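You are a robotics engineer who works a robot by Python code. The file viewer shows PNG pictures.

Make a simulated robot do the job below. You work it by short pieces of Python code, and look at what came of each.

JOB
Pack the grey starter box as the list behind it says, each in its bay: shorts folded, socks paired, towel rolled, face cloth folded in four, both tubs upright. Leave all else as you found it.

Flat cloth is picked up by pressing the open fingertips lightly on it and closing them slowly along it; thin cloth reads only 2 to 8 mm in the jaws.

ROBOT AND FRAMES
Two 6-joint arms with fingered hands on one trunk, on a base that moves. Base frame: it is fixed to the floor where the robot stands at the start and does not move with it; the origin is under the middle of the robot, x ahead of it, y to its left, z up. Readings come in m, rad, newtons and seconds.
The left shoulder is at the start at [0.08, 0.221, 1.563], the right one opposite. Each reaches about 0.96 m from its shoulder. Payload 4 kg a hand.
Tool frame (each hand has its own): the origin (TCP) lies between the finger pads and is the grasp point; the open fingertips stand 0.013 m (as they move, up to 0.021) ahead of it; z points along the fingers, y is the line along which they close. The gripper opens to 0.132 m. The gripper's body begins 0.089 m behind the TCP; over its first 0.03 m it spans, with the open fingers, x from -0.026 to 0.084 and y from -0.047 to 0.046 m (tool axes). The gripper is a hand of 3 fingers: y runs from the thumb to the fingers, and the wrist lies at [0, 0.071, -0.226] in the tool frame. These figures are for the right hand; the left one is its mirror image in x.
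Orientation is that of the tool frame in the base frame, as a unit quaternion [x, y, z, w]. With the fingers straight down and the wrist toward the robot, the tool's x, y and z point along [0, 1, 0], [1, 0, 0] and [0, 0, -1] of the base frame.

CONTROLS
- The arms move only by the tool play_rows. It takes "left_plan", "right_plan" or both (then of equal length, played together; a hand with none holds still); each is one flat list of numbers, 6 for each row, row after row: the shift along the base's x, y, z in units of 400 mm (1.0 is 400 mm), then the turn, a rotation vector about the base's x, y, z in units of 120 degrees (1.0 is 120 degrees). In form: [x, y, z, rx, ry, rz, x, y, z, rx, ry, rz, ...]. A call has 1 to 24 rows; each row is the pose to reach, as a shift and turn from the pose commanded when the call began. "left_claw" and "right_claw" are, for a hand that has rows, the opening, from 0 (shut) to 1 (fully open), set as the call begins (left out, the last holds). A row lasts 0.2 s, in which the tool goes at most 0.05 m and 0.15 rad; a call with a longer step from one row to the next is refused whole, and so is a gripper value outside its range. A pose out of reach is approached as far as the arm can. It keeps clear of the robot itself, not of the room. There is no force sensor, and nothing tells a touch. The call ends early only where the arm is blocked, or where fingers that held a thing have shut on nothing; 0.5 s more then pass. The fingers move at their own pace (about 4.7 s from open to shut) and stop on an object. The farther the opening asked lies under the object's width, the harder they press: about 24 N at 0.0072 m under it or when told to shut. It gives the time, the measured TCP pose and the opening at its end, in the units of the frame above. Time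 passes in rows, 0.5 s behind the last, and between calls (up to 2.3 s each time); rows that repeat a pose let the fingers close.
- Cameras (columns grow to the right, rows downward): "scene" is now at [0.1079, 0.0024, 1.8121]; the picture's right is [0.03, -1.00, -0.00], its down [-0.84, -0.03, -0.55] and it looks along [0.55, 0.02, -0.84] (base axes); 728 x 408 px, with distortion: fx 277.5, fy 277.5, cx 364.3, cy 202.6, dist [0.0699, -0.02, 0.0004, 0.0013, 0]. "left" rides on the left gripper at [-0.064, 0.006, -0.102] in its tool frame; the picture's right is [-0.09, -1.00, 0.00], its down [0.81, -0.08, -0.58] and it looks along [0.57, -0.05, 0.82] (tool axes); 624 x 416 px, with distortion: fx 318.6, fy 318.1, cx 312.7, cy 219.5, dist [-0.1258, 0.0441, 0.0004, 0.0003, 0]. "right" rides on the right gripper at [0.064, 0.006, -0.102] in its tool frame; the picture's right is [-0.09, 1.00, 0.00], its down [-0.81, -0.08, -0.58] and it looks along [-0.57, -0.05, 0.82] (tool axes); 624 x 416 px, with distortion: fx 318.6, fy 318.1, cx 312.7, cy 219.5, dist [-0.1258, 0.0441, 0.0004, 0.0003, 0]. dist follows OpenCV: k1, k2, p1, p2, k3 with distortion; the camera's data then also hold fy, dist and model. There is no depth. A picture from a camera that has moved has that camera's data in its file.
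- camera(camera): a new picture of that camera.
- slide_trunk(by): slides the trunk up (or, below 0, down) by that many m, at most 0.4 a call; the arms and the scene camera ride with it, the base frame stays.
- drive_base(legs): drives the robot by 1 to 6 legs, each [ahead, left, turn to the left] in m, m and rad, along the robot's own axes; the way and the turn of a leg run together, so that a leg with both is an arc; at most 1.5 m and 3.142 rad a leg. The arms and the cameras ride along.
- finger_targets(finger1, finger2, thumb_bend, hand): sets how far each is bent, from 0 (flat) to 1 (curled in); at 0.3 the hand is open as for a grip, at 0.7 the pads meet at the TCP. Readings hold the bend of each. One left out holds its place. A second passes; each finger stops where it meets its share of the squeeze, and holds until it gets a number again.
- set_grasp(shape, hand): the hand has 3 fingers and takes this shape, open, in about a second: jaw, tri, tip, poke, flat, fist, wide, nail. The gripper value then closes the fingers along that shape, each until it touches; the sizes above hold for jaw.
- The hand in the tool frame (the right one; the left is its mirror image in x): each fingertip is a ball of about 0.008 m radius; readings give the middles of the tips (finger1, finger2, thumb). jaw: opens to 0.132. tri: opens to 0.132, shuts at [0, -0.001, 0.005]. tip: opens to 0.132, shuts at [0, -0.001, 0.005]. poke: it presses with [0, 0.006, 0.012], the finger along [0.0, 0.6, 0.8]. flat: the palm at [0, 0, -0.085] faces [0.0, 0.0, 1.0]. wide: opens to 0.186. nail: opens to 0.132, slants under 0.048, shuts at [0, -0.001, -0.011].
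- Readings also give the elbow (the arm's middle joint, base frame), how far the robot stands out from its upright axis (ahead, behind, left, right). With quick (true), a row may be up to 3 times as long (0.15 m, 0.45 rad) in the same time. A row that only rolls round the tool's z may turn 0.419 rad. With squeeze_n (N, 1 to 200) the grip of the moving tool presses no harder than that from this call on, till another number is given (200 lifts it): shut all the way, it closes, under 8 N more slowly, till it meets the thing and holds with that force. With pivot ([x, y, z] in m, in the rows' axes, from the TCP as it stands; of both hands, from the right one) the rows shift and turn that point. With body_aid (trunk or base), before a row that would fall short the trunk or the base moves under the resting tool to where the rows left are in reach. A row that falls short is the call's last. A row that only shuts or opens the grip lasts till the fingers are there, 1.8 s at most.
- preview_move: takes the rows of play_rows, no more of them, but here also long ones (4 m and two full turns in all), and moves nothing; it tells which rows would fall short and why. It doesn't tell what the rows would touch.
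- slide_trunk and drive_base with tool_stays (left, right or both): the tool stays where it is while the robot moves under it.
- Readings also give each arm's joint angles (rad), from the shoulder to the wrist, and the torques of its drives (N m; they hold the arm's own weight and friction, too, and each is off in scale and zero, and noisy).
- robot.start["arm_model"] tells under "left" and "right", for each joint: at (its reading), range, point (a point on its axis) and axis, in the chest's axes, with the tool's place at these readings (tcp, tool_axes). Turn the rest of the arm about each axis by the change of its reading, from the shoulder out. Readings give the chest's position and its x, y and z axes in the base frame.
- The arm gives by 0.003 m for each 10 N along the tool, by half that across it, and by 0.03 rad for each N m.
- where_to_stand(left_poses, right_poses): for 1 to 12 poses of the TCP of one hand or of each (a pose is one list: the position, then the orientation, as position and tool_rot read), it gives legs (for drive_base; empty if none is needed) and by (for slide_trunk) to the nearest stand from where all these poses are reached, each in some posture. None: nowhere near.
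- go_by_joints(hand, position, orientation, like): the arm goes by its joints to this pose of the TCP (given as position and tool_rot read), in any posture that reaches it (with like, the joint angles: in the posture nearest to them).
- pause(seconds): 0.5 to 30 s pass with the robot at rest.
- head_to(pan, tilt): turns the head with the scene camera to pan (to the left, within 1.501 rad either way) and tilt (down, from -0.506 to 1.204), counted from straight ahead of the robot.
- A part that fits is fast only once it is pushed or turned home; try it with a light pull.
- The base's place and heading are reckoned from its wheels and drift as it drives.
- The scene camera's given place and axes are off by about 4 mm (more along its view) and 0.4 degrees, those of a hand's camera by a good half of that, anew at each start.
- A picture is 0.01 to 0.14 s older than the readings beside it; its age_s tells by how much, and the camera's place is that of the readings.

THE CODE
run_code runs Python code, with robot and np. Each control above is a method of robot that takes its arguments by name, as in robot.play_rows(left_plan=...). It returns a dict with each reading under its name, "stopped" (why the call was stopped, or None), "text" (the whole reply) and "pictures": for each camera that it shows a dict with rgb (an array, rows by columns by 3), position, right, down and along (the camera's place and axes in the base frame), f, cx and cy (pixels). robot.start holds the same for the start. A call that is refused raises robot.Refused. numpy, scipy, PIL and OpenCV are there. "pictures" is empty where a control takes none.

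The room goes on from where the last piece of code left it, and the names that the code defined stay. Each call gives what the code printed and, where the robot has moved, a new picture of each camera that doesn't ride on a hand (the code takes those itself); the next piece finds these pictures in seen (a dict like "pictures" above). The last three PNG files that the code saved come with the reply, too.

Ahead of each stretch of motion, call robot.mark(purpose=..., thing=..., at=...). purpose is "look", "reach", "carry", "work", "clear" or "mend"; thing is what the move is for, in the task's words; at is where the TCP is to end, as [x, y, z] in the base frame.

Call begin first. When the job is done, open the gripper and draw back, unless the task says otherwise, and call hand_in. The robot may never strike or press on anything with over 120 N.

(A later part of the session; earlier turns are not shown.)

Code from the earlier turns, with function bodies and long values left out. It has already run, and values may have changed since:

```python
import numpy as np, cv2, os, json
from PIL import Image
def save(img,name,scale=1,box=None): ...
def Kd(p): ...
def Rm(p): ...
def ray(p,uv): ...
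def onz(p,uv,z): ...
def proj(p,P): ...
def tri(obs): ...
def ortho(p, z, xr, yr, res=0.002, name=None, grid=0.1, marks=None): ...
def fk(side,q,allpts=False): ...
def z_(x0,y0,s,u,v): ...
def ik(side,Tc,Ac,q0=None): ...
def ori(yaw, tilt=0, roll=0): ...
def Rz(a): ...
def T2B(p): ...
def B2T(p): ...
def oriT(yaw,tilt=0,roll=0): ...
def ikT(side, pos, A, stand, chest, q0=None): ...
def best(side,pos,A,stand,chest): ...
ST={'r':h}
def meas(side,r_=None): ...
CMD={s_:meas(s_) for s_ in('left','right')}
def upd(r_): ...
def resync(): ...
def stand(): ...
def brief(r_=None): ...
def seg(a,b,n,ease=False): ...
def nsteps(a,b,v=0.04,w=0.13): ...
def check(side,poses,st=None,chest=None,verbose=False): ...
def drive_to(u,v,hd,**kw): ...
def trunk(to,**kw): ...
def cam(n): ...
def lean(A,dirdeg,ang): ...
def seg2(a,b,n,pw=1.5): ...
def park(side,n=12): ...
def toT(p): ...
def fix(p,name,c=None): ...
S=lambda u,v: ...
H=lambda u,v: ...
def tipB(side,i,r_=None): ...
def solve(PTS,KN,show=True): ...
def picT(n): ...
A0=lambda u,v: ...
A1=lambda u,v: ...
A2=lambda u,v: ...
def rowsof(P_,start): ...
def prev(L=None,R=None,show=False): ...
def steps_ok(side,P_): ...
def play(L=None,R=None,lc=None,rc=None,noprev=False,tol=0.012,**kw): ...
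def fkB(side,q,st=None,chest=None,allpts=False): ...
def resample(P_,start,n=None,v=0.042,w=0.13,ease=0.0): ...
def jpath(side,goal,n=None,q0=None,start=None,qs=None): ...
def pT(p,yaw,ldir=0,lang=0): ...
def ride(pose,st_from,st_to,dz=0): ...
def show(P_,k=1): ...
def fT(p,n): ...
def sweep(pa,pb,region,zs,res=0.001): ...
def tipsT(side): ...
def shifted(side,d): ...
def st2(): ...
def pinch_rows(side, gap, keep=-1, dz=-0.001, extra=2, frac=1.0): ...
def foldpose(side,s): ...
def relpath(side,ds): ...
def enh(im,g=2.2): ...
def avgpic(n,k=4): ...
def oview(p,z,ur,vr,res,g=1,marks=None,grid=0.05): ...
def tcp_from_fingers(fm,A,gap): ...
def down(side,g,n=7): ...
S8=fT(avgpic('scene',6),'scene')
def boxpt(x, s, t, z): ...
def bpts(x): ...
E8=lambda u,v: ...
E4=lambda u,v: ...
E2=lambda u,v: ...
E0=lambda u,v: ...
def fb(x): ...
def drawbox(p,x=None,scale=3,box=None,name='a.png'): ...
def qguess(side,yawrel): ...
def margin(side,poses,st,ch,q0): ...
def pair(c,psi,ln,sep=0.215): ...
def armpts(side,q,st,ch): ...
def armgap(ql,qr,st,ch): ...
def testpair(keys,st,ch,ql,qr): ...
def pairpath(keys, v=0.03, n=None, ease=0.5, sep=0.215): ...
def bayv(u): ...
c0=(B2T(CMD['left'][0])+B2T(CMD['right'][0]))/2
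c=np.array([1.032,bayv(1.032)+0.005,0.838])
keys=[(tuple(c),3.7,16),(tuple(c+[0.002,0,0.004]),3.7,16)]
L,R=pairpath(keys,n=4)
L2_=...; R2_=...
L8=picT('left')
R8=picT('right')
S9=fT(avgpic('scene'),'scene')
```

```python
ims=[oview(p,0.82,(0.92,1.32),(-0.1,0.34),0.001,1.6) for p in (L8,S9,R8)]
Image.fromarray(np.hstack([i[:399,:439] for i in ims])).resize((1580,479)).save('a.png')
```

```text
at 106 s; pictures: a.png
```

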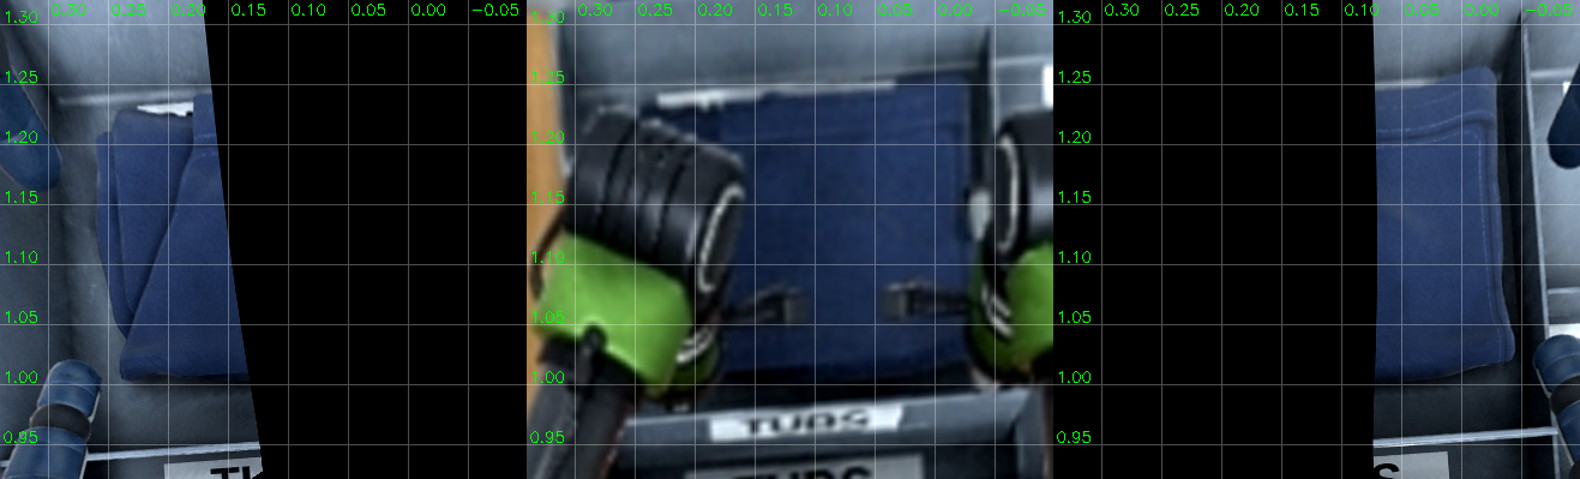

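```python
Image.fromarray(np.vstack([oview(S8,0.803,(0.54,0.92),(-0.42,0.36),0.0006,1.3),oview(S9,0.803,(0.54,0.92),(-0.42,0.36),0.0006,1.3)])).save('a.png')
res=[]
for ch in (1.50,1.53,1.56):
  for su in (0.16,0.20,0.24,0.28):
   for sv in (-0.1,-0.03,0.04):
    for hd in (-10,0,10):
     m1=margin('right',[pT([0.675,-0.32,0.816],40),pT([0.66,-0.2,0.95],40,20,20),pT([0.63,-0.045,0.816],40)],(su,sv,hd),ch,qguess('right',40))[0]
     m2=margin('left',[pT([0.818,-0.045,0.816],-90),pT([0.80,0.08,0.95],-90,20,20),pT([0.765,0.235,0.816],-90)],(su,sv,hd),ch,qguess('left',-90))[0]
     res.append((min(m1,m2),ch,su,sv,hd))
res.sort(reverse=True); print(np.array(res[:10]))
```

```text
[[ -0.038   1.56    0.28   -0.1   -10.   ]
 [ -0.093   1.53    0.28   -0.03  -10.   ]
 [ -0.158   1.53    0.24   -0.1   -10.   ]
 [ -0.168   1.53    0.28   -0.1     0.   ]
 [ -0.177   1.53    0.28   -0.1   -10.   ]
 [ -0.221   1.5     0.24   -0.03  -10.   ]
 [ -0.223   1.5     0.28   -0.03  -10.   ]
 [ -0.233   1.5     0.28    0.04  -10.   ]
 [ -0.255   1.5     0.28   -0.1    10.   ]
 [ -0.267   1.5     0.2    -0.1   -10.   ]]
at 106 s; pictures: a.png
```

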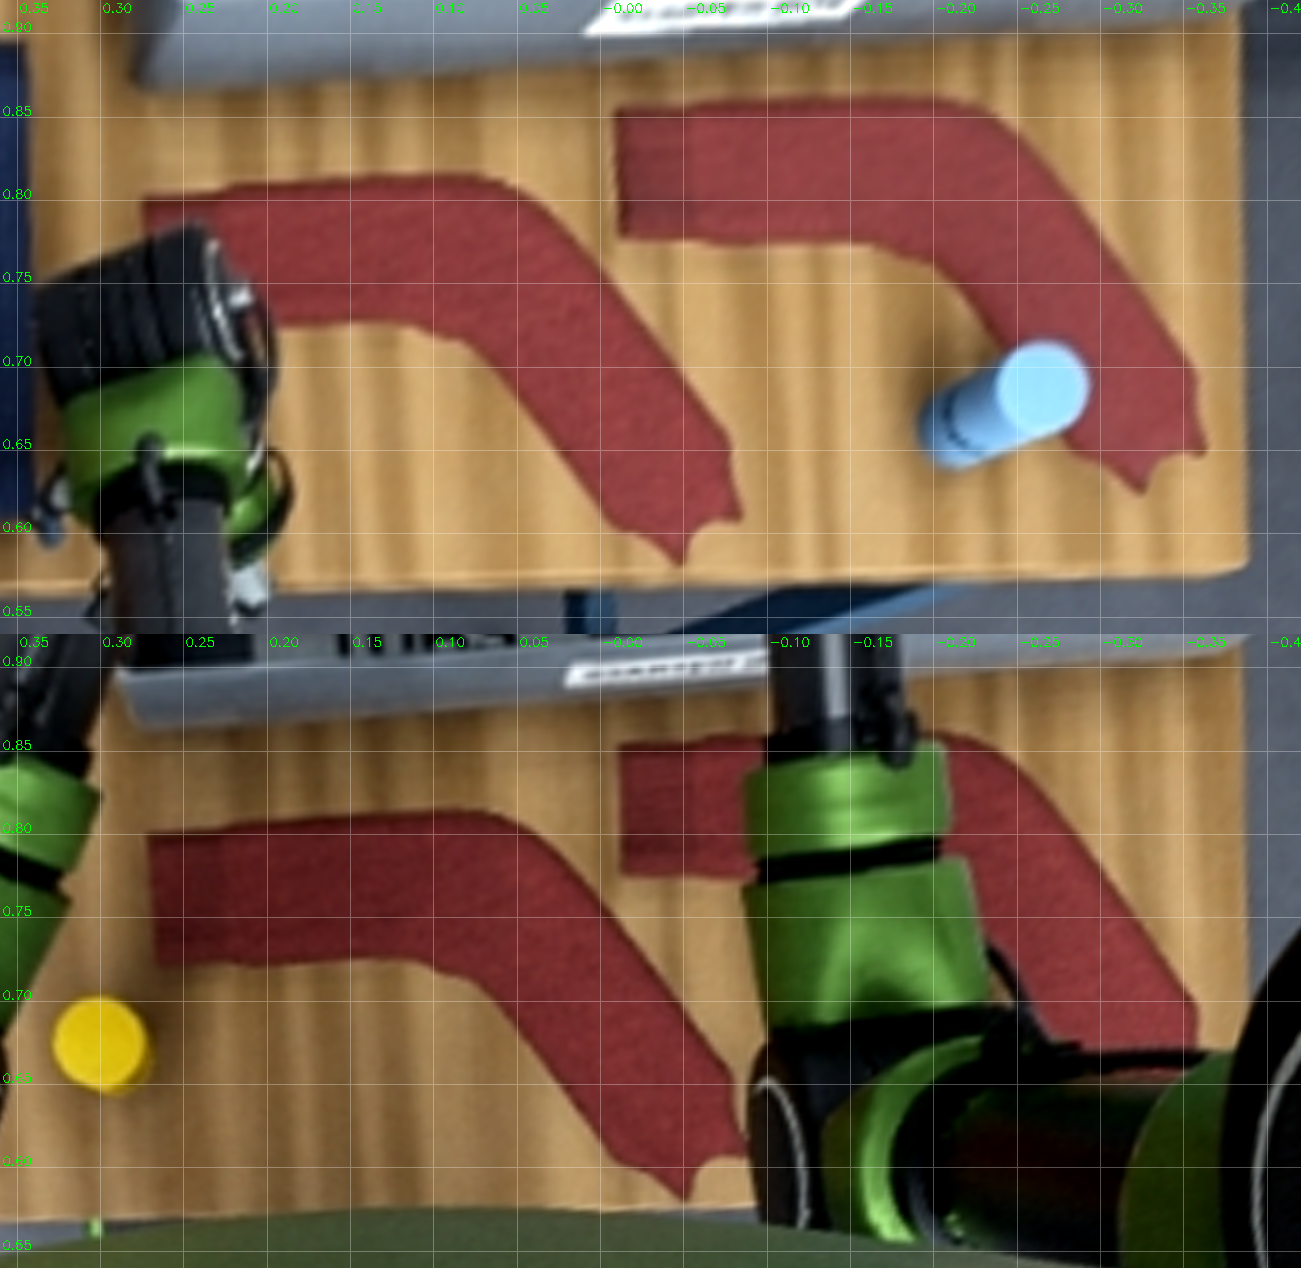

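```python
res=[]
for ch in (1.53,1.56):
  for su in (0.20,0.24,0.28):
   for sv in (-0.1,-0.03,0.04):
    for hd in (-20,-10,0):
     m1=margin('right',[pT([0.68,-0.307,0.816],40),pT([0.68,-0.307,0.86],40),pT([0.66,-0.2,0.95],40,0,32),pT([0.64,-0.03,0.86],40),pT([0.64,-0.03,0.816],40)],(su,sv,hd),ch,qguess('right',40))[0]
     m2=margin('left',[pT([0.816,-0.047,0.816],-90),pT([0.80,0.08,0.95],-90,0,32),pT([0.763,0.233,0.816],-90)],(su,sv,hd),ch,qguess('left',-90))[0]
     res.append((min(m1,m2),m1,m2,ch,su,sv,hd))
res.sort(reverse=True); print(np.array(res[:10]))
```

```text
[[  0.039   0.039   0.177   1.56    0.28   -0.03  -20.   ]
 [ -0.022  -0.022   0.171   1.53    0.24   -0.03  -20.   ]
 [ -0.024  -0.024   0.164   1.56    0.28   -0.1   -10.   ]
 [ -0.055  -0.055   0.148   1.53    0.24   -0.1   -10.   ]
 [ -0.059  -0.059   0.325   1.53    0.28   -0.1   -20.   ]
 [ -0.133  -0.133   0.246   1.53    0.28   -0.1   -10.   ]
 [ -0.14   -0.14    0.256   1.53    0.28   -0.03  -20.   ]
 [ -0.142  -0.142   0.033   1.56    0.24   -0.03  -20.   ]
 [ -0.188  -0.188   0.262   1.56    0.28   -0.1   -20.   ]
 [ -0.205  -0.205   0.257   1.53    0.24   -0.1   -20.   ]]
at 106 s; pictures: none, as the robot has not moved
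```

```python
SE=(0.27,-0.02,-20)
hr=pT([0.68,-0.307,0.945],42,0,28); hl=pT([0.812,-0.047,0.945],-90,0,14)
print(margin('right',[pT([0.68,-0.307,0.816],40),pT([0.68,-0.307,0.86],40),hr],SE,1.53,qguess('right',40))[0],margin('left',[pT([0.816,-0.047,0.816],-90),hl],SE,1.53,qguess('left',-90))[0])
gR=ride(hr,SE,stand()); gL=ride(hl,SE,stand())
R=resample([gR],CMD['right'],ease=0.4); L=resample([gL],CMD['left'],ease=0.4); n=max(len(L),len(R)); R=resample([gR],CMD['right'],n,ease=0.4); L=resample([gL],CMD['left'],n,ease=0.4)
ql=check('left',L);qr=check('right',R); print(min(armgap(a,b,stand(),1.53) for a,b in zip(ql,qr)))
if prev(L,R):
    robot.mark(purpose="reach",thing="right sock, toe and cuff",at=list(hr[0]))
    play(L,R,lc=0.045/0.132,rc=0.05/0.132); drive_to(*SE); brief(); resync()
    L8=picT('left');R8=picT('right');S9=fT(avgpic('scene'),'scene')
    a=oview(L8,0.803,(0.54,0.92),(-0.42,0.16),0.0009,1.2,marks=tipsT('left')); b=oview(R8,0.803,(0.54,0.92),(-0.42,0.16),0.0009,1.2,marks=tipsT('right')); c=oview(S9,0.803,(0.54,0.92),(-0.42,0.16),0.0009,1.2)
    Image.fromarray(np.vstack([np.hstack([a,b]),np.hstack([c,c*0])])).save('a.png')
    Image.fromarray(np.hstack([L8['rgb'],R8['rgb']])).save('b.png')
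```

```text
0.05201474666980066 0.0688300418193808
   left 5 [0.985 0.271 0.955] [-0.4   0.13  0.    1.61 -0.26 -2.   -0.18] 0.0052
   left 6 [0.983 0.284 0.953] [-0.39  0.13  0.    1.6  -0.34 -2.   -0.32] 0.0071
   left 7 [0.981 0.298 0.951] [-0.38  0.13  0.    1.59 -0.42 -2.   -0.46] 0.007
   left 8 [0.979 0.31  0.95 ] [-0.37  0.13  0.    1.58 -0.49 -2.   -0.6 ] 0.0049
left worst 0.0071 jump 0.14 min [-0.49  0.11  0.    1.55 -0.71 -2.   -0.96] max [-0.34  0.14  0.    1.65  0.01 -1.86  0.42]
right worst 0.0 jump 0.08 min [-0.34 -0.09  0.    1.82 -0.45 -1.86 -0.71] max [-0.08 -0.04  0.    1.83 -0.02 -1.78  0.04]
0.04932286274597157
left hand would fall short: row 7, 8 (row 7: joint 5 at its end (1 is at the shoulder); short by 0.007 m and 0.07 rad; another posture of the arm reaches the last pose; with body_aid the robot looks for a place from which the rows are in reach)
left fingertips at the last pose, as now bent (base frame): [[0.831, 0.601, 0.937], [0.849, 0.617, 0.943], [0.797, 0.656, 0.941]]
right fingertips at the last pose, as now bent (base frame): [[0.888, 0.381, 0.947], [0.911, 0.378, 0.955], [0.897, 0.321, 0.93]]
at 106 s; pictures: scene
```

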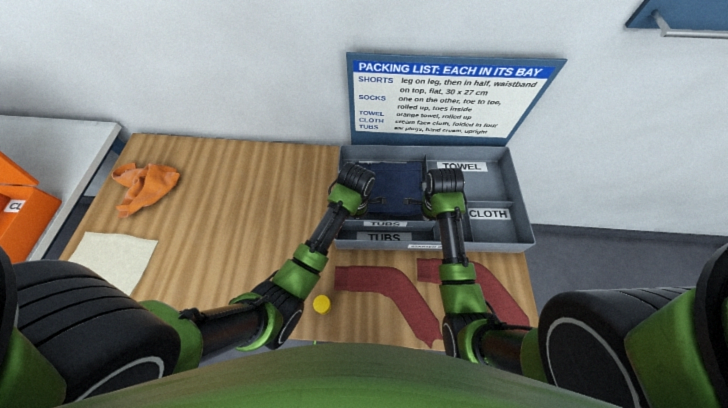

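```python
hl=pT([0.812,-0.047,0.945],-90,0,25); gL=ride(hl,SE,stand())
R=resample([gR],CMD['right'],ease=0.4); L=resample([gL],CMD['left'],ease=0.4); n=max(len(L),len(R)); R=resample([gR],CMD['right'],n,ease=0.4); L=resample([gL],CMD['left'],n,ease=0.4)
ql=check('left',L);qr=check('right',R); print(min(armgap(a,b,stand(),1.53) for a,b in zip(ql,qr)))
if prev(L,R):
    robot.mark(purpose="reach",thing="right sock, toe and cuff",at=list(hr[0]))
    play(L,R,lc=0.045/0.132,rc=0.05/0.132); drive_to(*SE); brief(); resync()
    L8=picT('left');R8=picT('right');S9=fT(avgpic('scene'),'scene')
    a=oview(L8,0.803,(0.54,0.92),(-0.42,0.16),0.0009,1.2,marks=tipsT('left')); b=oview(R8,0.803,(0.54,0.92),(-0.42,0.16),0.0009,1.2,marks=tipsT('right')); c=oview(S9,0.803,(0.54,0.92),(-0.42,0.16),0.0009,1.2)
    Image.fromarray(np.vstack([np.hstack([a,b]),np.hstack([c,c*0])])).save('a.png')
    Image.fromarray(np.hstack([L8['rgb'],R8['rgb']])).save('b.png')
```

```text
left worst 0.0 jump 0.13 min [-0.49  0.05  0.    1.61 -0.8  -1.99 -0.8 ] max [-0.41  0.12  0.    1.65  0.   -1.84  0.43]
right worst 0.0 jump 0.08 min [-0.34 -0.09  0.    1.82 -0.45 -1.86 -0.71] max [-0.08 -0.04  0.    1.83 -0.02 -1.78  0.04]
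0.04843689681861919
t 112.4 stopped None stand [  0.27   -0.018 -19.423] chest 1.5296
  left T [ 0.811 -0.041  0.946] err [-1.5 -1.4  0.8] rot 0.2 gap 0.0458 q [-0.41  0.06  0.    1.6  -0.8  -1.84 -0.8 ]
  right T [ 0.681 -0.303  0.945] err [-1.9 -1.8 -0.2] rot 0.4 gap 0.0493 q [-0.33 -0.09  0.    1.82 -0.45 -1.77 -0.72]
at 112 s; pictures: scene, a.png, b.png
```

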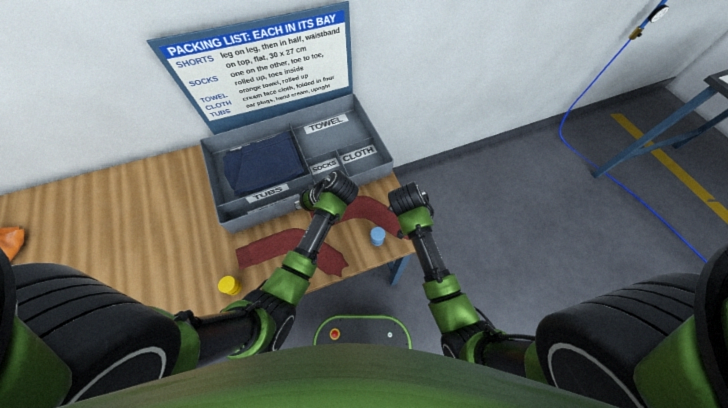

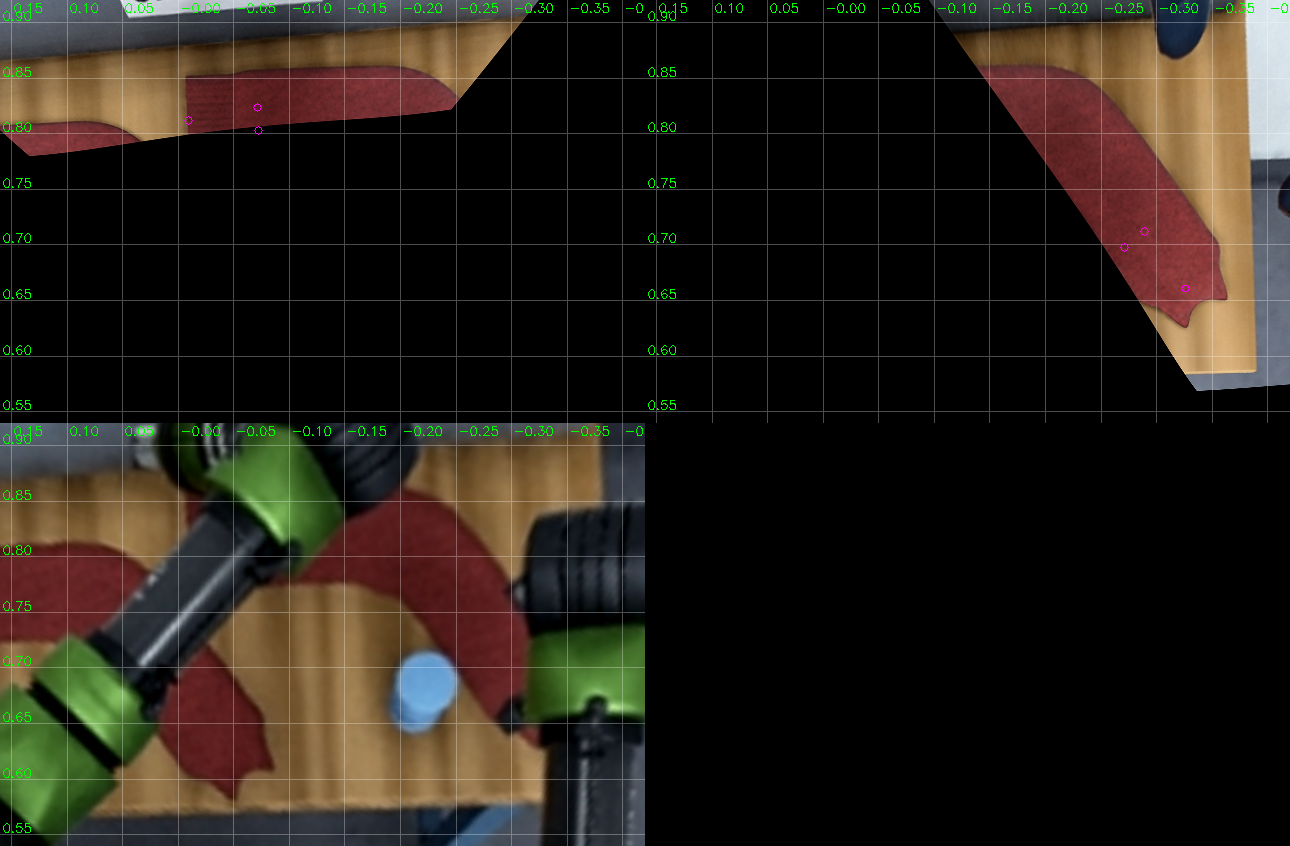

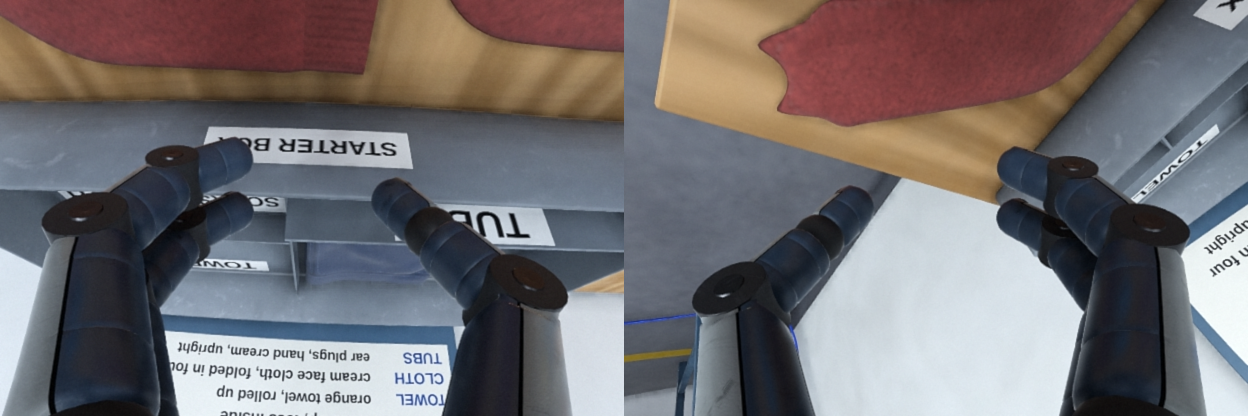

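```python
save(enh(S9['rgb'],1.8),'c.png',8,(200,115,345,225))
L=resample([pT([0.813,-0.049,0.89],-90,0,8),pT([0.814,-0.050,0.85],-90),pT([0.814,-0.050,0.825],-90)],CMD['left'],8,ease=0.5)+[pT([0.814,-0.050,0.8195],-90),pT([0.814,-0.050,0.8165],-90)]
R=resample([pT([0.681,-0.307,0.89],41,0,10),pT([0.681,-0.309,0.85],40),pT([0.681,-0.309,0.825],40)],CMD['right'],8,ease=0.5)+[pT([0.681,-0.309,0.8195],40),pT([0.681,-0.309,0.8165],40)]
check('left',L);check('right',R)
play(L,R); st2()
a=np.hstack([cam('left')['rgb'],cam('right')['rgb']])
robot.mark(purpose="work",thing="right sock: pinch cuff and toe",at=list(CMD['right'][0]))
play(pinch_rows('left',0.046,keep=1,frac=0.7,dz=-0.0015,extra=1),pinch_rows('right',0.05,keep=1,frac=0.7,dz=-0.0015,extra=1),lc=0,rc=0); st2()
b=np.hstack([cam('left')['rgb'],cam('right')['rgb']]); Image.fromarray(np.vstack([a,b])).save('a.png')
```

```text
left worst 0.0 jump 0.15 min [-0.4   0.07  0.    0.84 -0.77 -1.85 -0.94] max [-0.29  0.38  0.    1.58 -0.55 -1.67 -0.82]
right worst 0.0 jump 0.16 min [-0.33 -0.07  0.    0.98 -0.47 -1.92 -0.77] max [-0.32  0.29  0.    1.79 -0.45 -1.8  -0.7 ]
left z 0.8161 err [ 1.2  0.8 -0.4] gap 0.0458 tipz [0.803 0.804 0.805] tq [-0.97, 10.41, 1.83, 1.8, -0.53, -0.24, -0.3]
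right z 0.8165 err [1.1 1.3 0. ] gap 0.0493 tipz [0.803 0.803 0.805] tq [1.92, 13.6, 1.62, 5.7, -0.29, -0.28, 0.12]
left z 0.8162 err [1.7 0.5 1.2] gap 0.0 tipz [0.802 0.804 0.804] tq [-0.72, 9.85, 1.64, 1.42, -0.53, -0.27, -0.26]
right z 0.8168 err [2.9 1.2 1.8] gap 0.0 tipz [0.802 0.802 0.804] tq [1.95, 11.49, 0.8, 4.11, -0.43, -0.36, 0.06]
at 118 s; pictures: scene, c.png, a.png
```

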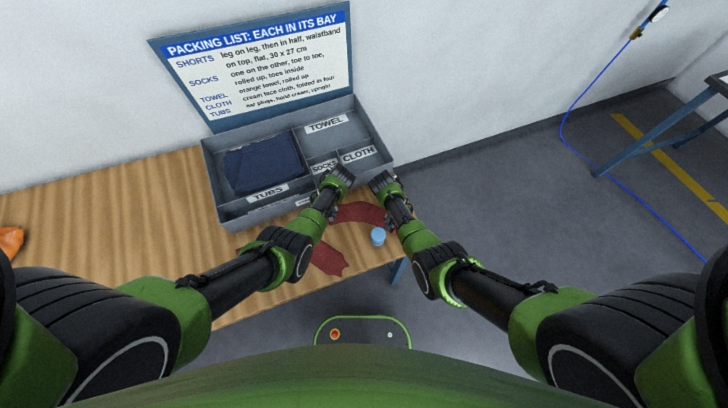

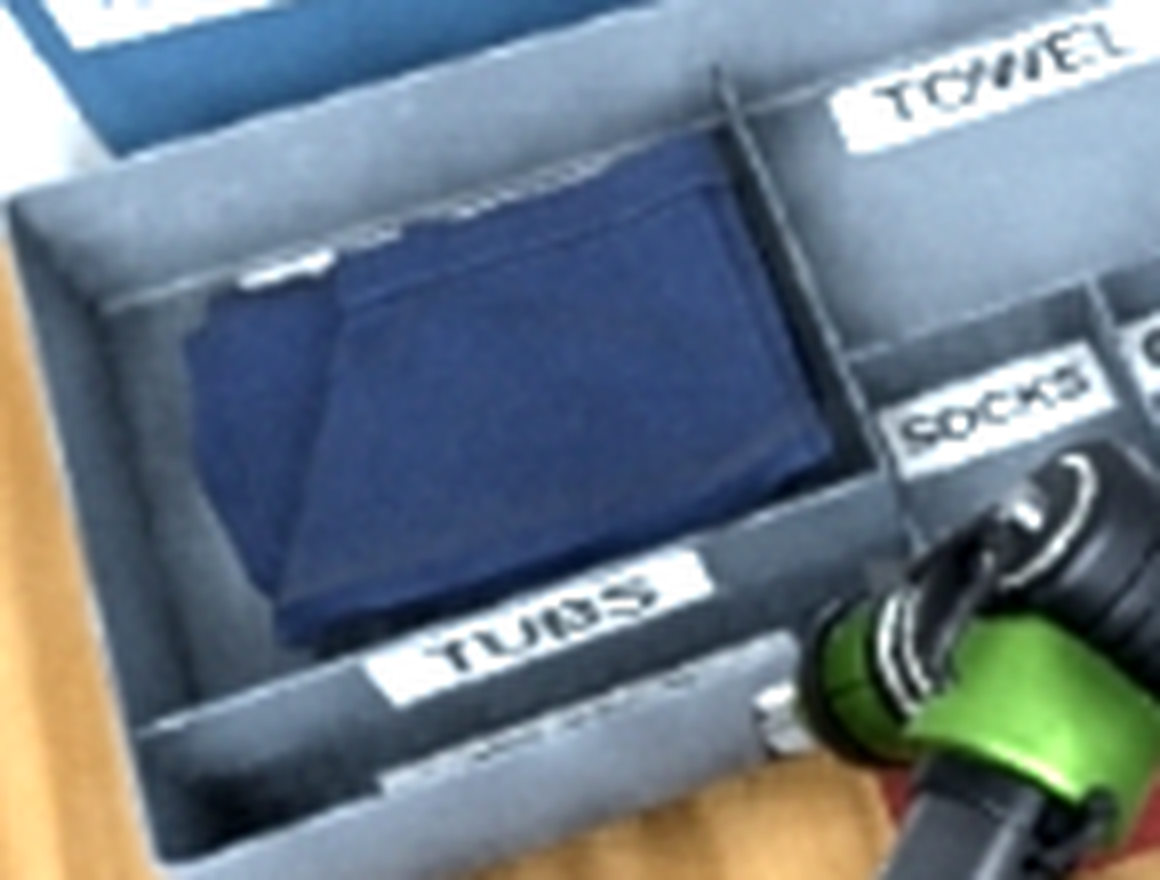

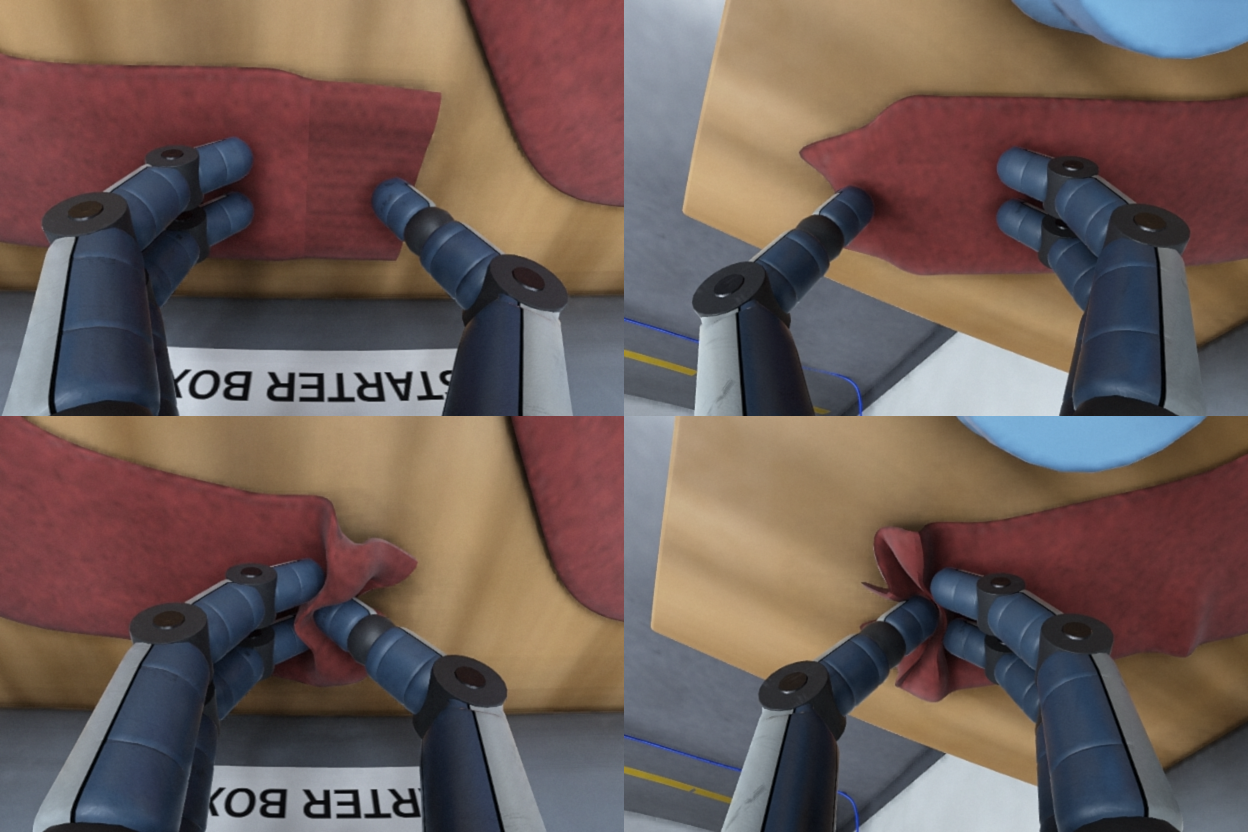

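```python
pl=B2T(CMD['left'][0]); pr=B2T(CMD['right'][0]); print(pl,pr)
FL=np.mean(tipsT('left')[:2],0); FR=np.mean(tipsT('right')[:2],0); print(FL,FR)
robot.mark(purpose="carry",thing="right sock onto the left sock",at=list(T2B([0.65,-0.02,0.82])))
L=resample([pT([pl[0]-0.002,pl[1],0.86],-90,0,3),pT([pl[0]-0.008,pl[1],0.91],-90,0,13),pT([pl[0]-0.012,pl[1],0.955],-90,0,24)],CMD['left'],8,ease=0.5)
R=resample([pT([pr[0],pr[1],0.86],40,0,3),pT([pr[0]-0.002,pr[1],0.91],40,0,15),pT([pr[0]-0.004,pr[1],0.955],40,0,28)],CMD['right'],8,ease=0.5)
check('left',L);check('right',R)
play(L,R); a=np.hstack([cam('left')['rgb'],cam('right')['rgb']])
s=stand(); drive_to(s[0]-0.04,s[1]+0.275,s[2]); brief(); resync()
L8=picT('left');R8=picT('right');S9=fT(avgpic('scene'),'scene')
Image.fromarray(np.vstack([a,np.hstack([L8['rgb'],R8['rgb']])])).save('a.png')
Image.fromarray(oview(S9,0.803,(0.54,0.92),(-0.30,0.36),0.0006,1.3,marks=tipsT('left')+tipsT('right'))).save('b.png')
```

```text
[ 0.814 -0.065  0.815] [ 0.693 -0.299  0.815]
[ 0.815 -0.068  0.811] [ 0.702 -0.292  0.81 ]
left worst 0.0 jump 0.15 min [-0.47  0.08  0.    0.88 -0.79 -1.91 -0.89] max [-0.32  0.38  0.    1.6  -0.55 -1.7  -0.8 ]
right worst 0.0 jump 0.16 min [-0.34 -0.07  0.    1.01 -0.45 -1.92 -0.74] max [-0.34  0.29  0.    1.83 -0.44 -1.82 -0.68]
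t 122.6 stopped None stand [  0.228   0.255 -19.366] chest 1.5296
  left T [0.763 0.212 0.955] err [ 2.6  4.2 -0.3] rot 0.3 gap 0.0 q [-0.46  0.09  0.    1.59 -0.78 -1.9  -0.8 ]
  right T [ 0.65  -0.022  0.956] err [3.1 4.1 0.5] rot 0.4 gap 0.0 q [-0.34 -0.06  0.    1.82 -0.44 -1.82 -0.69]
at 123 s; pictures: scene, a.png, b.png
```

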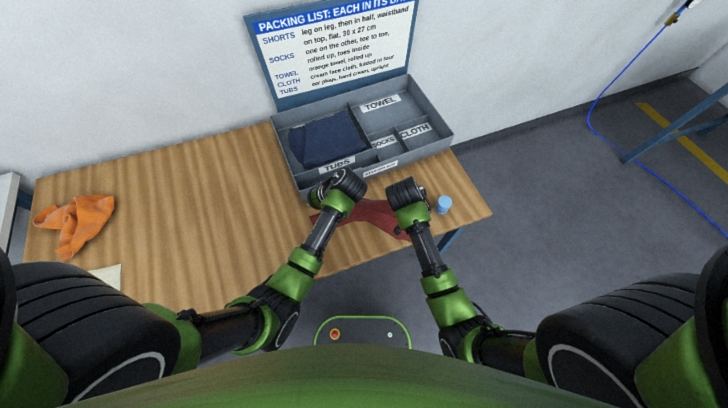

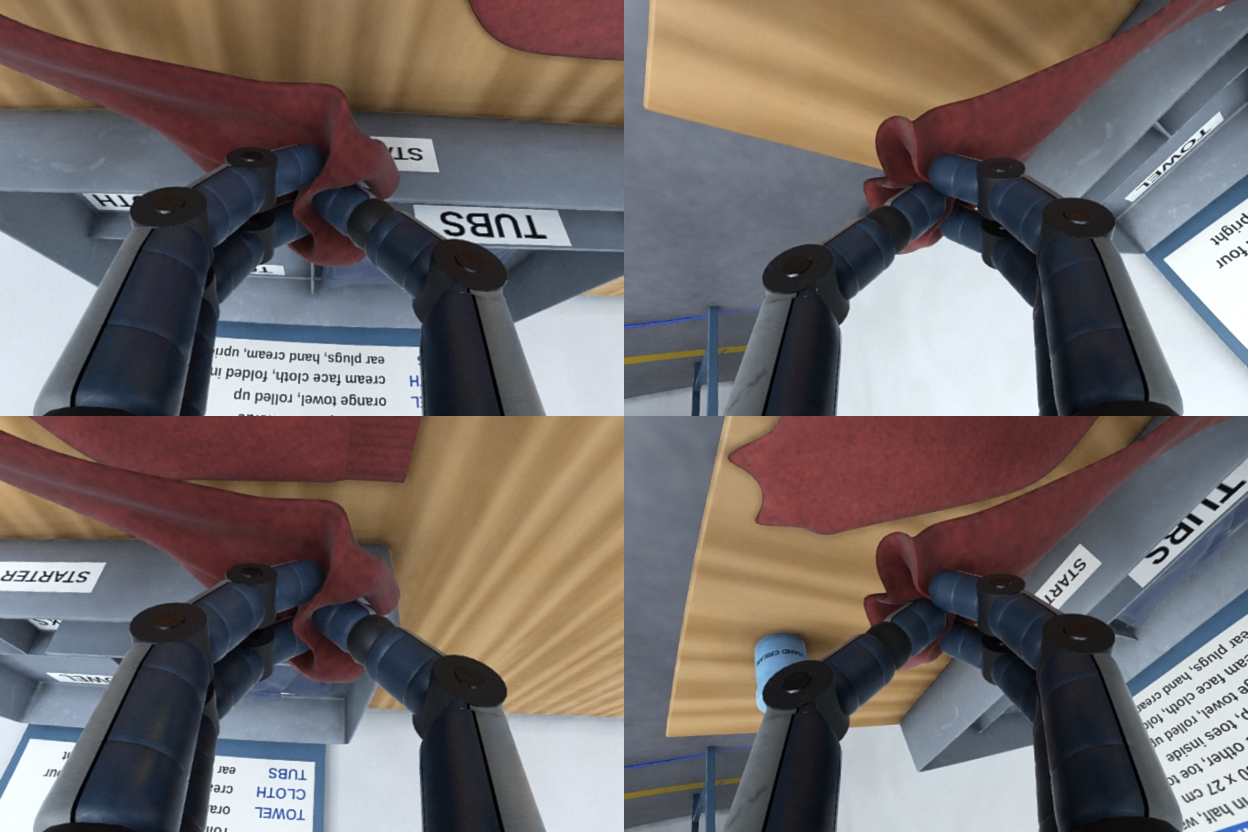

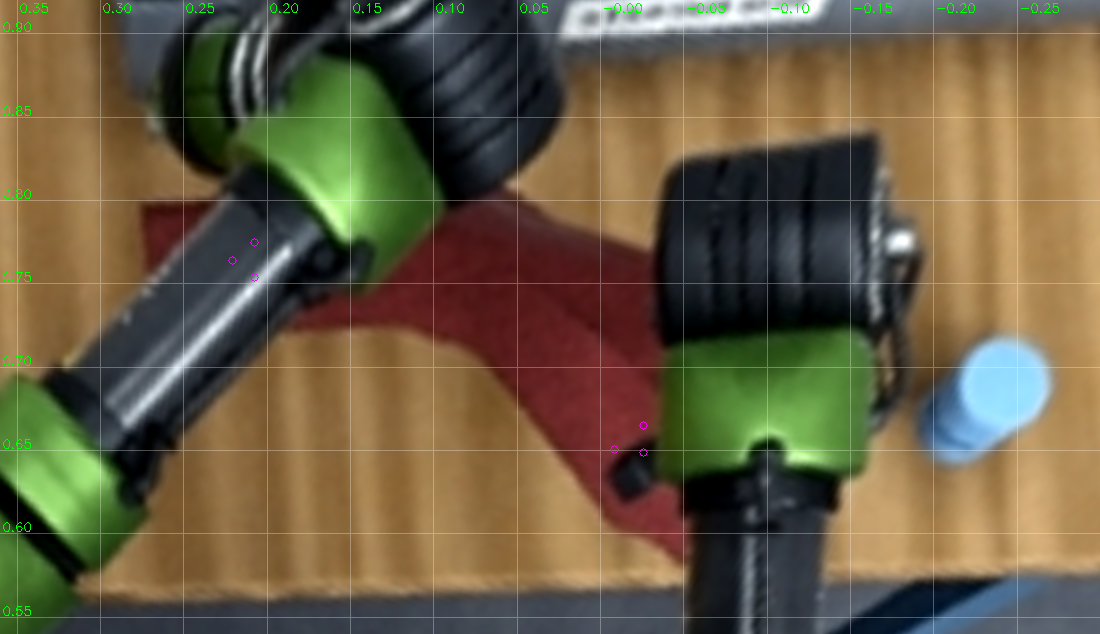

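```python
e=np.array([0.9,-0.43,0]); tl=np.array([0.762,0.215,0]); tr=np.array([0.648,-0.022,0])
prof=[(0.935,0.04,22),(0.905,0.058,16),(0.88,0.048,10),(0.855,0.026,4),(0.835,0.008,0),(0.824,0.0,0)]
L=resample([pT(tl+e*s_+[0,0,z],-90,0,ln) for z,s_,ln in prof],CMD['left'],12,ease=0.3)
R=resample([pT(tr+e*s_+[0,0,z],41,0,ln*1.15) for z,s_,ln in prof],CMD['right'],12,ease=0.3)
check('left',L);check('right',R)
play(L,R); brief()
L8=picT('left');R8=picT('right');S9=fT(avgpic('scene'),'scene')
Image.fromarray(np.hstack([L8['rgb'],R8['rgb']])).save('a.png')
Image.fromarray(oview(S9,0.803,(0.54,0.92),(-0.30,0.36),0.0006,1.5,marks=tipsT('left')+tipsT('right'))).save('b.png')
```

```text
left worst 0.0 jump 0.11 min [-0.44  0.11  0.    0.91 -0.78 -1.88 -0.89] max [-0.31  0.36  0.    1.56 -0.54 -1.71 -0.8 ]
right worst 0.0 jump 0.12 min [-0.35 -0.03  0.    0.98 -0.46 -1.85 -0.74] max [-0.3   0.31  0.    1.77 -0.44 -1.79 -0.69]
t 125.4 stopped None stand [  0.228   0.255 -19.366] chest 1.5297
  left T [0.761 0.214 0.824] err [-0.5 -1.4  0. ] rot 0.1 gap 0.0 q [-0.32  0.36  0.    0.9  -0.54 -1.71 -0.86]
  right T [ 0.648 -0.024  0.824] err [ 0.5 -1.6 -0.2] rot 0.2 gap 0.0 q [-0.34  0.31  0.    0.97 -0.45 -1.82 -0.7 ]
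at 126 s; pictures: scene, a.png, b.png
```

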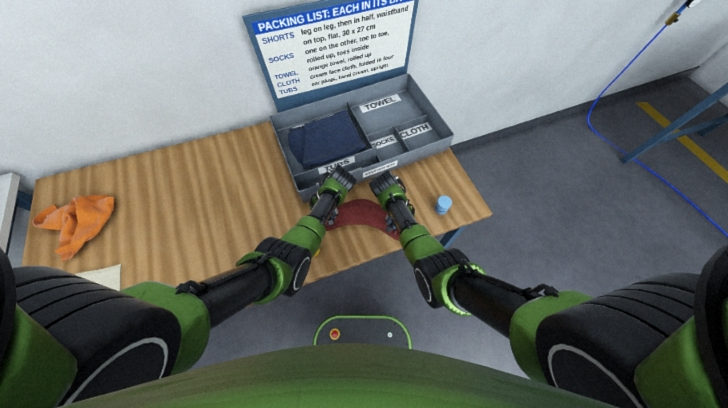

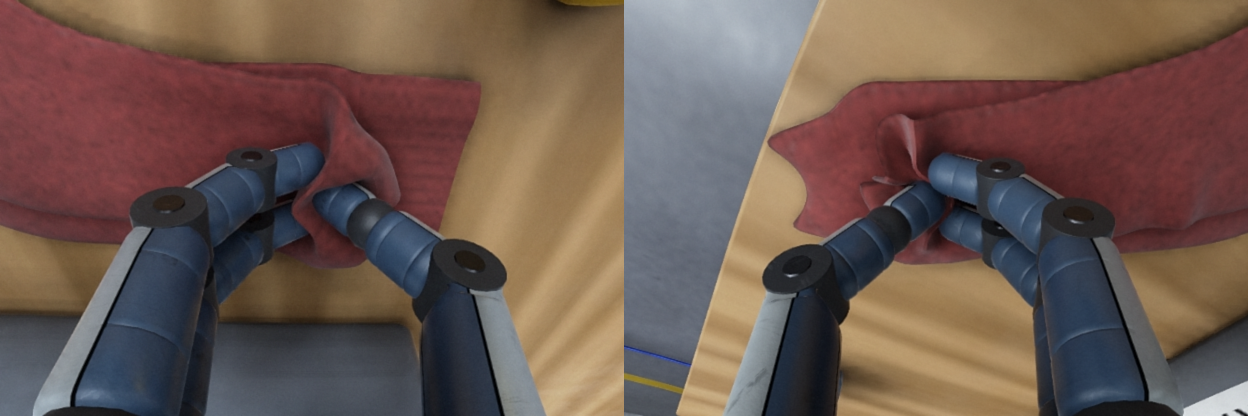

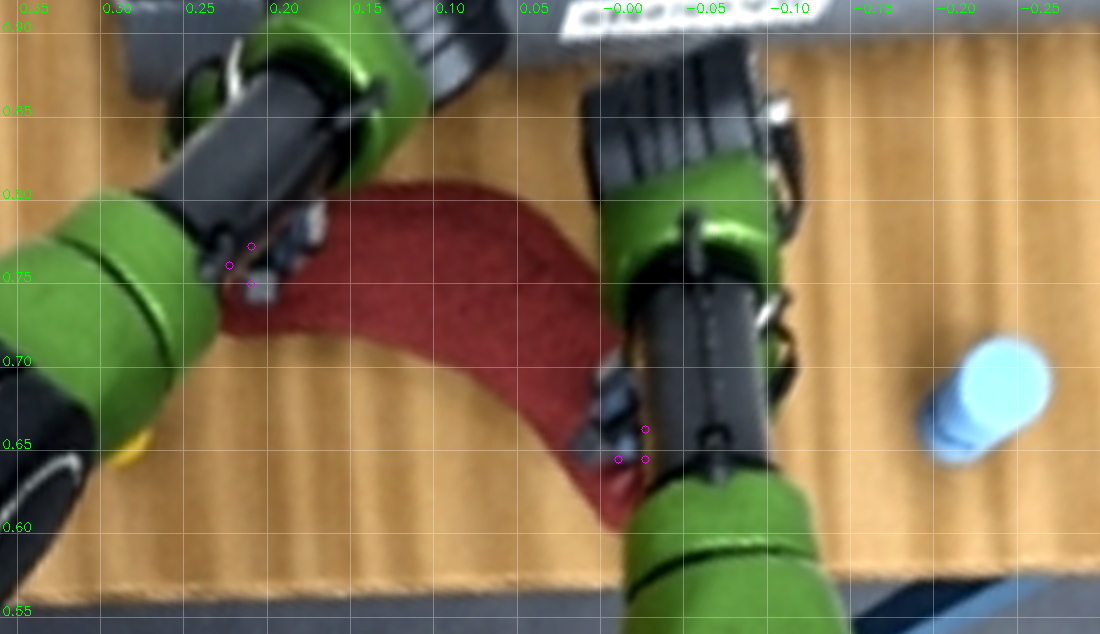

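```python
robot.mark(purpose="clear",thing="socks",at=list(T2B([0.64,-0.03,0.84])))
L=pinch_rows('left',0.046,keep=-1,frac=0.8,dz=-0.002,extra=0); R=pinch_rows('right',0.05,keep=-1,frac=0.8,dz=-0.002,extra=0)
L=L+[L[-1]]*(len(R)-len(L))
L+=[(L[-1][0]+[0,0,z],L[-1][1]) for z in(0.006,0.015,0.025)]; R+=[(R[-1][0]+[0,0,z],R[-1][1]) for z in(0.005,0.011,0.015)]
play(L,R,lc=0.05/0.132,rc=0.055/0.132); brief()
L8=picT('left');R8=picT('right')
save(L8['rgb'],'l.png',1.6); save(R8['rgb'],'r.png',1.6)
```

```text
t 128.4 stopped None stand [  0.228   0.255 -19.366] chest 1.5296
  left T [0.762 0.23  0.847] err [ 0.2 -1.4 -0.1] rot 0.1 gap 0.0504 q [-0.29  0.3   0.    1.07 -0.56 -1.78 -0.94]
  right T [ 0.634 -0.036  0.836] err [ 0.2 -1.6 -0.7] rot 0.2 gap 0.0546 q [-0.31  0.25  0.    1.1  -0.47 -1.87 -0.76]
at 128 s; pictures: scene, l.png, r.png
```

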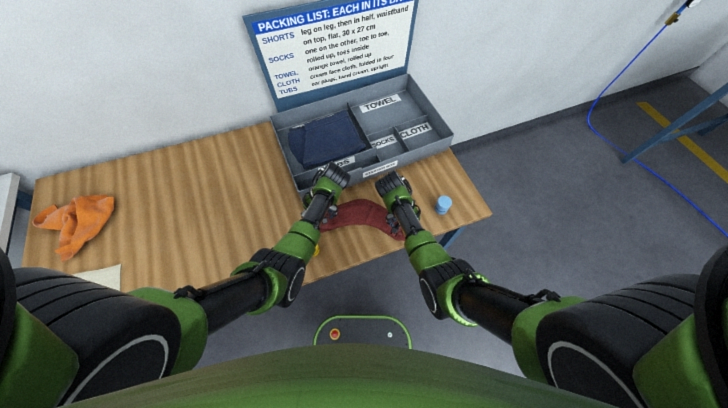

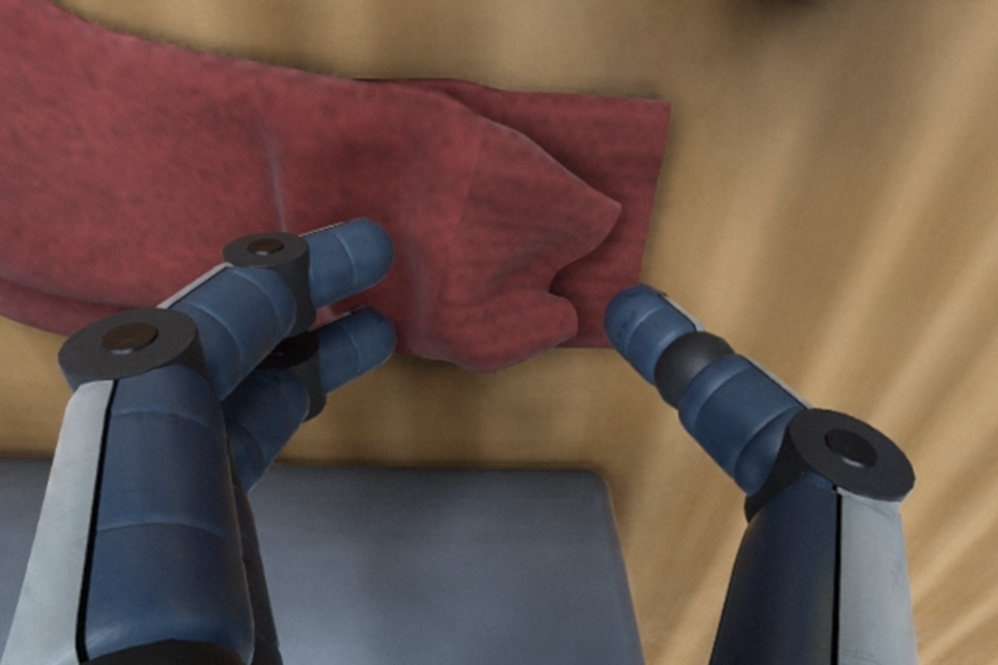

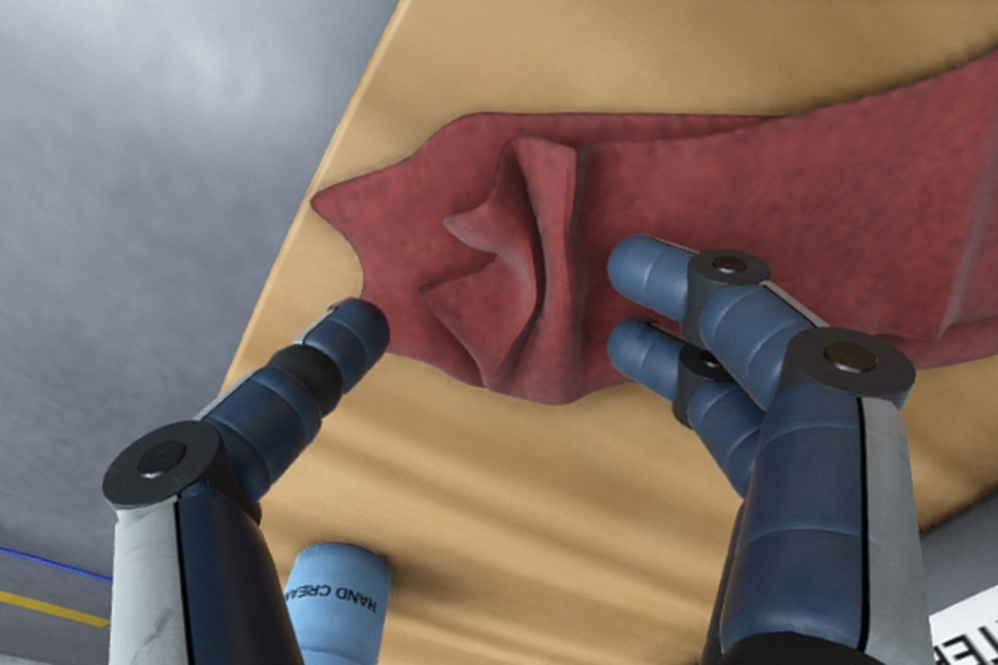

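```python
def both(Lw,Rw,v=0.04,ease=0.4,nmin=0):
    n=max(nmin,len(resample(Lw,CMD['left'],v=v,ease=ease)),len(resample(Rw,CMD['right'],v=v,ease=ease)))
    return resample(Lw,CMD['left'],n,v=v,ease=ease),resample(Rw,CMD['right'],n,v=v,ease=ease)
def chk2(L,R):
    ql=check('left',L);qr=check('right',R); n=max(len(L),len(R))
    g=[armgap(ql[min(i,len(ql)-1)],qr[min(i,len(qr)-1)],stand(),ST['r']['chest position'][2]) for i in range(n)]; print('arm gap',round(min(g),3),'rows',n)
Lw=[pT([0.75,0.20,0.885],-72,-30,10),pT([0.72,0.13,0.89],-35,-35,20),pT([0.67,0.03,0.88],10,-45,12),pT([0.637,-0.033,0.85],41,0,0)]
Rw=[pT([0.62,-0.06,0.885],42,0,12),pT([0.57,-0.14,0.94],42,-10,26),pT([0.52,-0.27,0.96],42,-30,28)]
L=resample(Lw,CMD['left'],ease=0.3); R=resample(Rw,CMD['right'],11,ease=0.3); chk2(L,R)
if prev(L,R):
    robot.mark(purpose="reach",thing="socks, both toes",at=list(Lw[-1][0]))
    play(L,R,lc=0.055/0.132); brief()
    L8=picT('left');S9=fT(avgpic('scene'),'scene'); save(L8['rgb'],'l.png',1.6)
    Image.fromarray(oview(S9,0.805,(0.54,0.92),(-0.30,0.36),0.0006,1.5,marks=tipsT('left'))).save('b.png')
    Image.fromarray(oview(L8,0.805,(0.54,0.74),(-0.14,0.08),0.0003,1.2,marks=tipsT('left'))).save('a.png')
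```

```text
left worst 0.0 jump 0.14 min [-0.6   0.18  0.    0.78 -0.53 -1.97 -0.88] max [-0.29  0.48  0.    1.38  0.73 -1.29  1.43]
right worst 0.0 jump 0.16 min [-0.31 -0.22  0.    1.27 -0.63 -1.88 -1.23] max [ 0.32  0.16  0.    1.94 -0.48 -1.43 -0.78]
arm gap 0.055 rows 22
t 134.1 stopped None stand [  0.228   0.255 -19.366] chest 1.5296
  left T [ 0.637 -0.034  0.85 ] err [ 0.4 -1.2  0. ] rot 0.1 gap 0.0544 q [-0.6   0.5   0.    0.75  0.73 -1.28  1.42]
  right T [ 0.52  -0.272  0.959] err [-0.2 -2.4 -1. ] rot 0.4 gap 0.0546 q [ 0.32 -0.18  0.    1.91 -0.62 -1.43 -1.23]
at 134 s; pictures: scene, l.png, b.png, a.png
```

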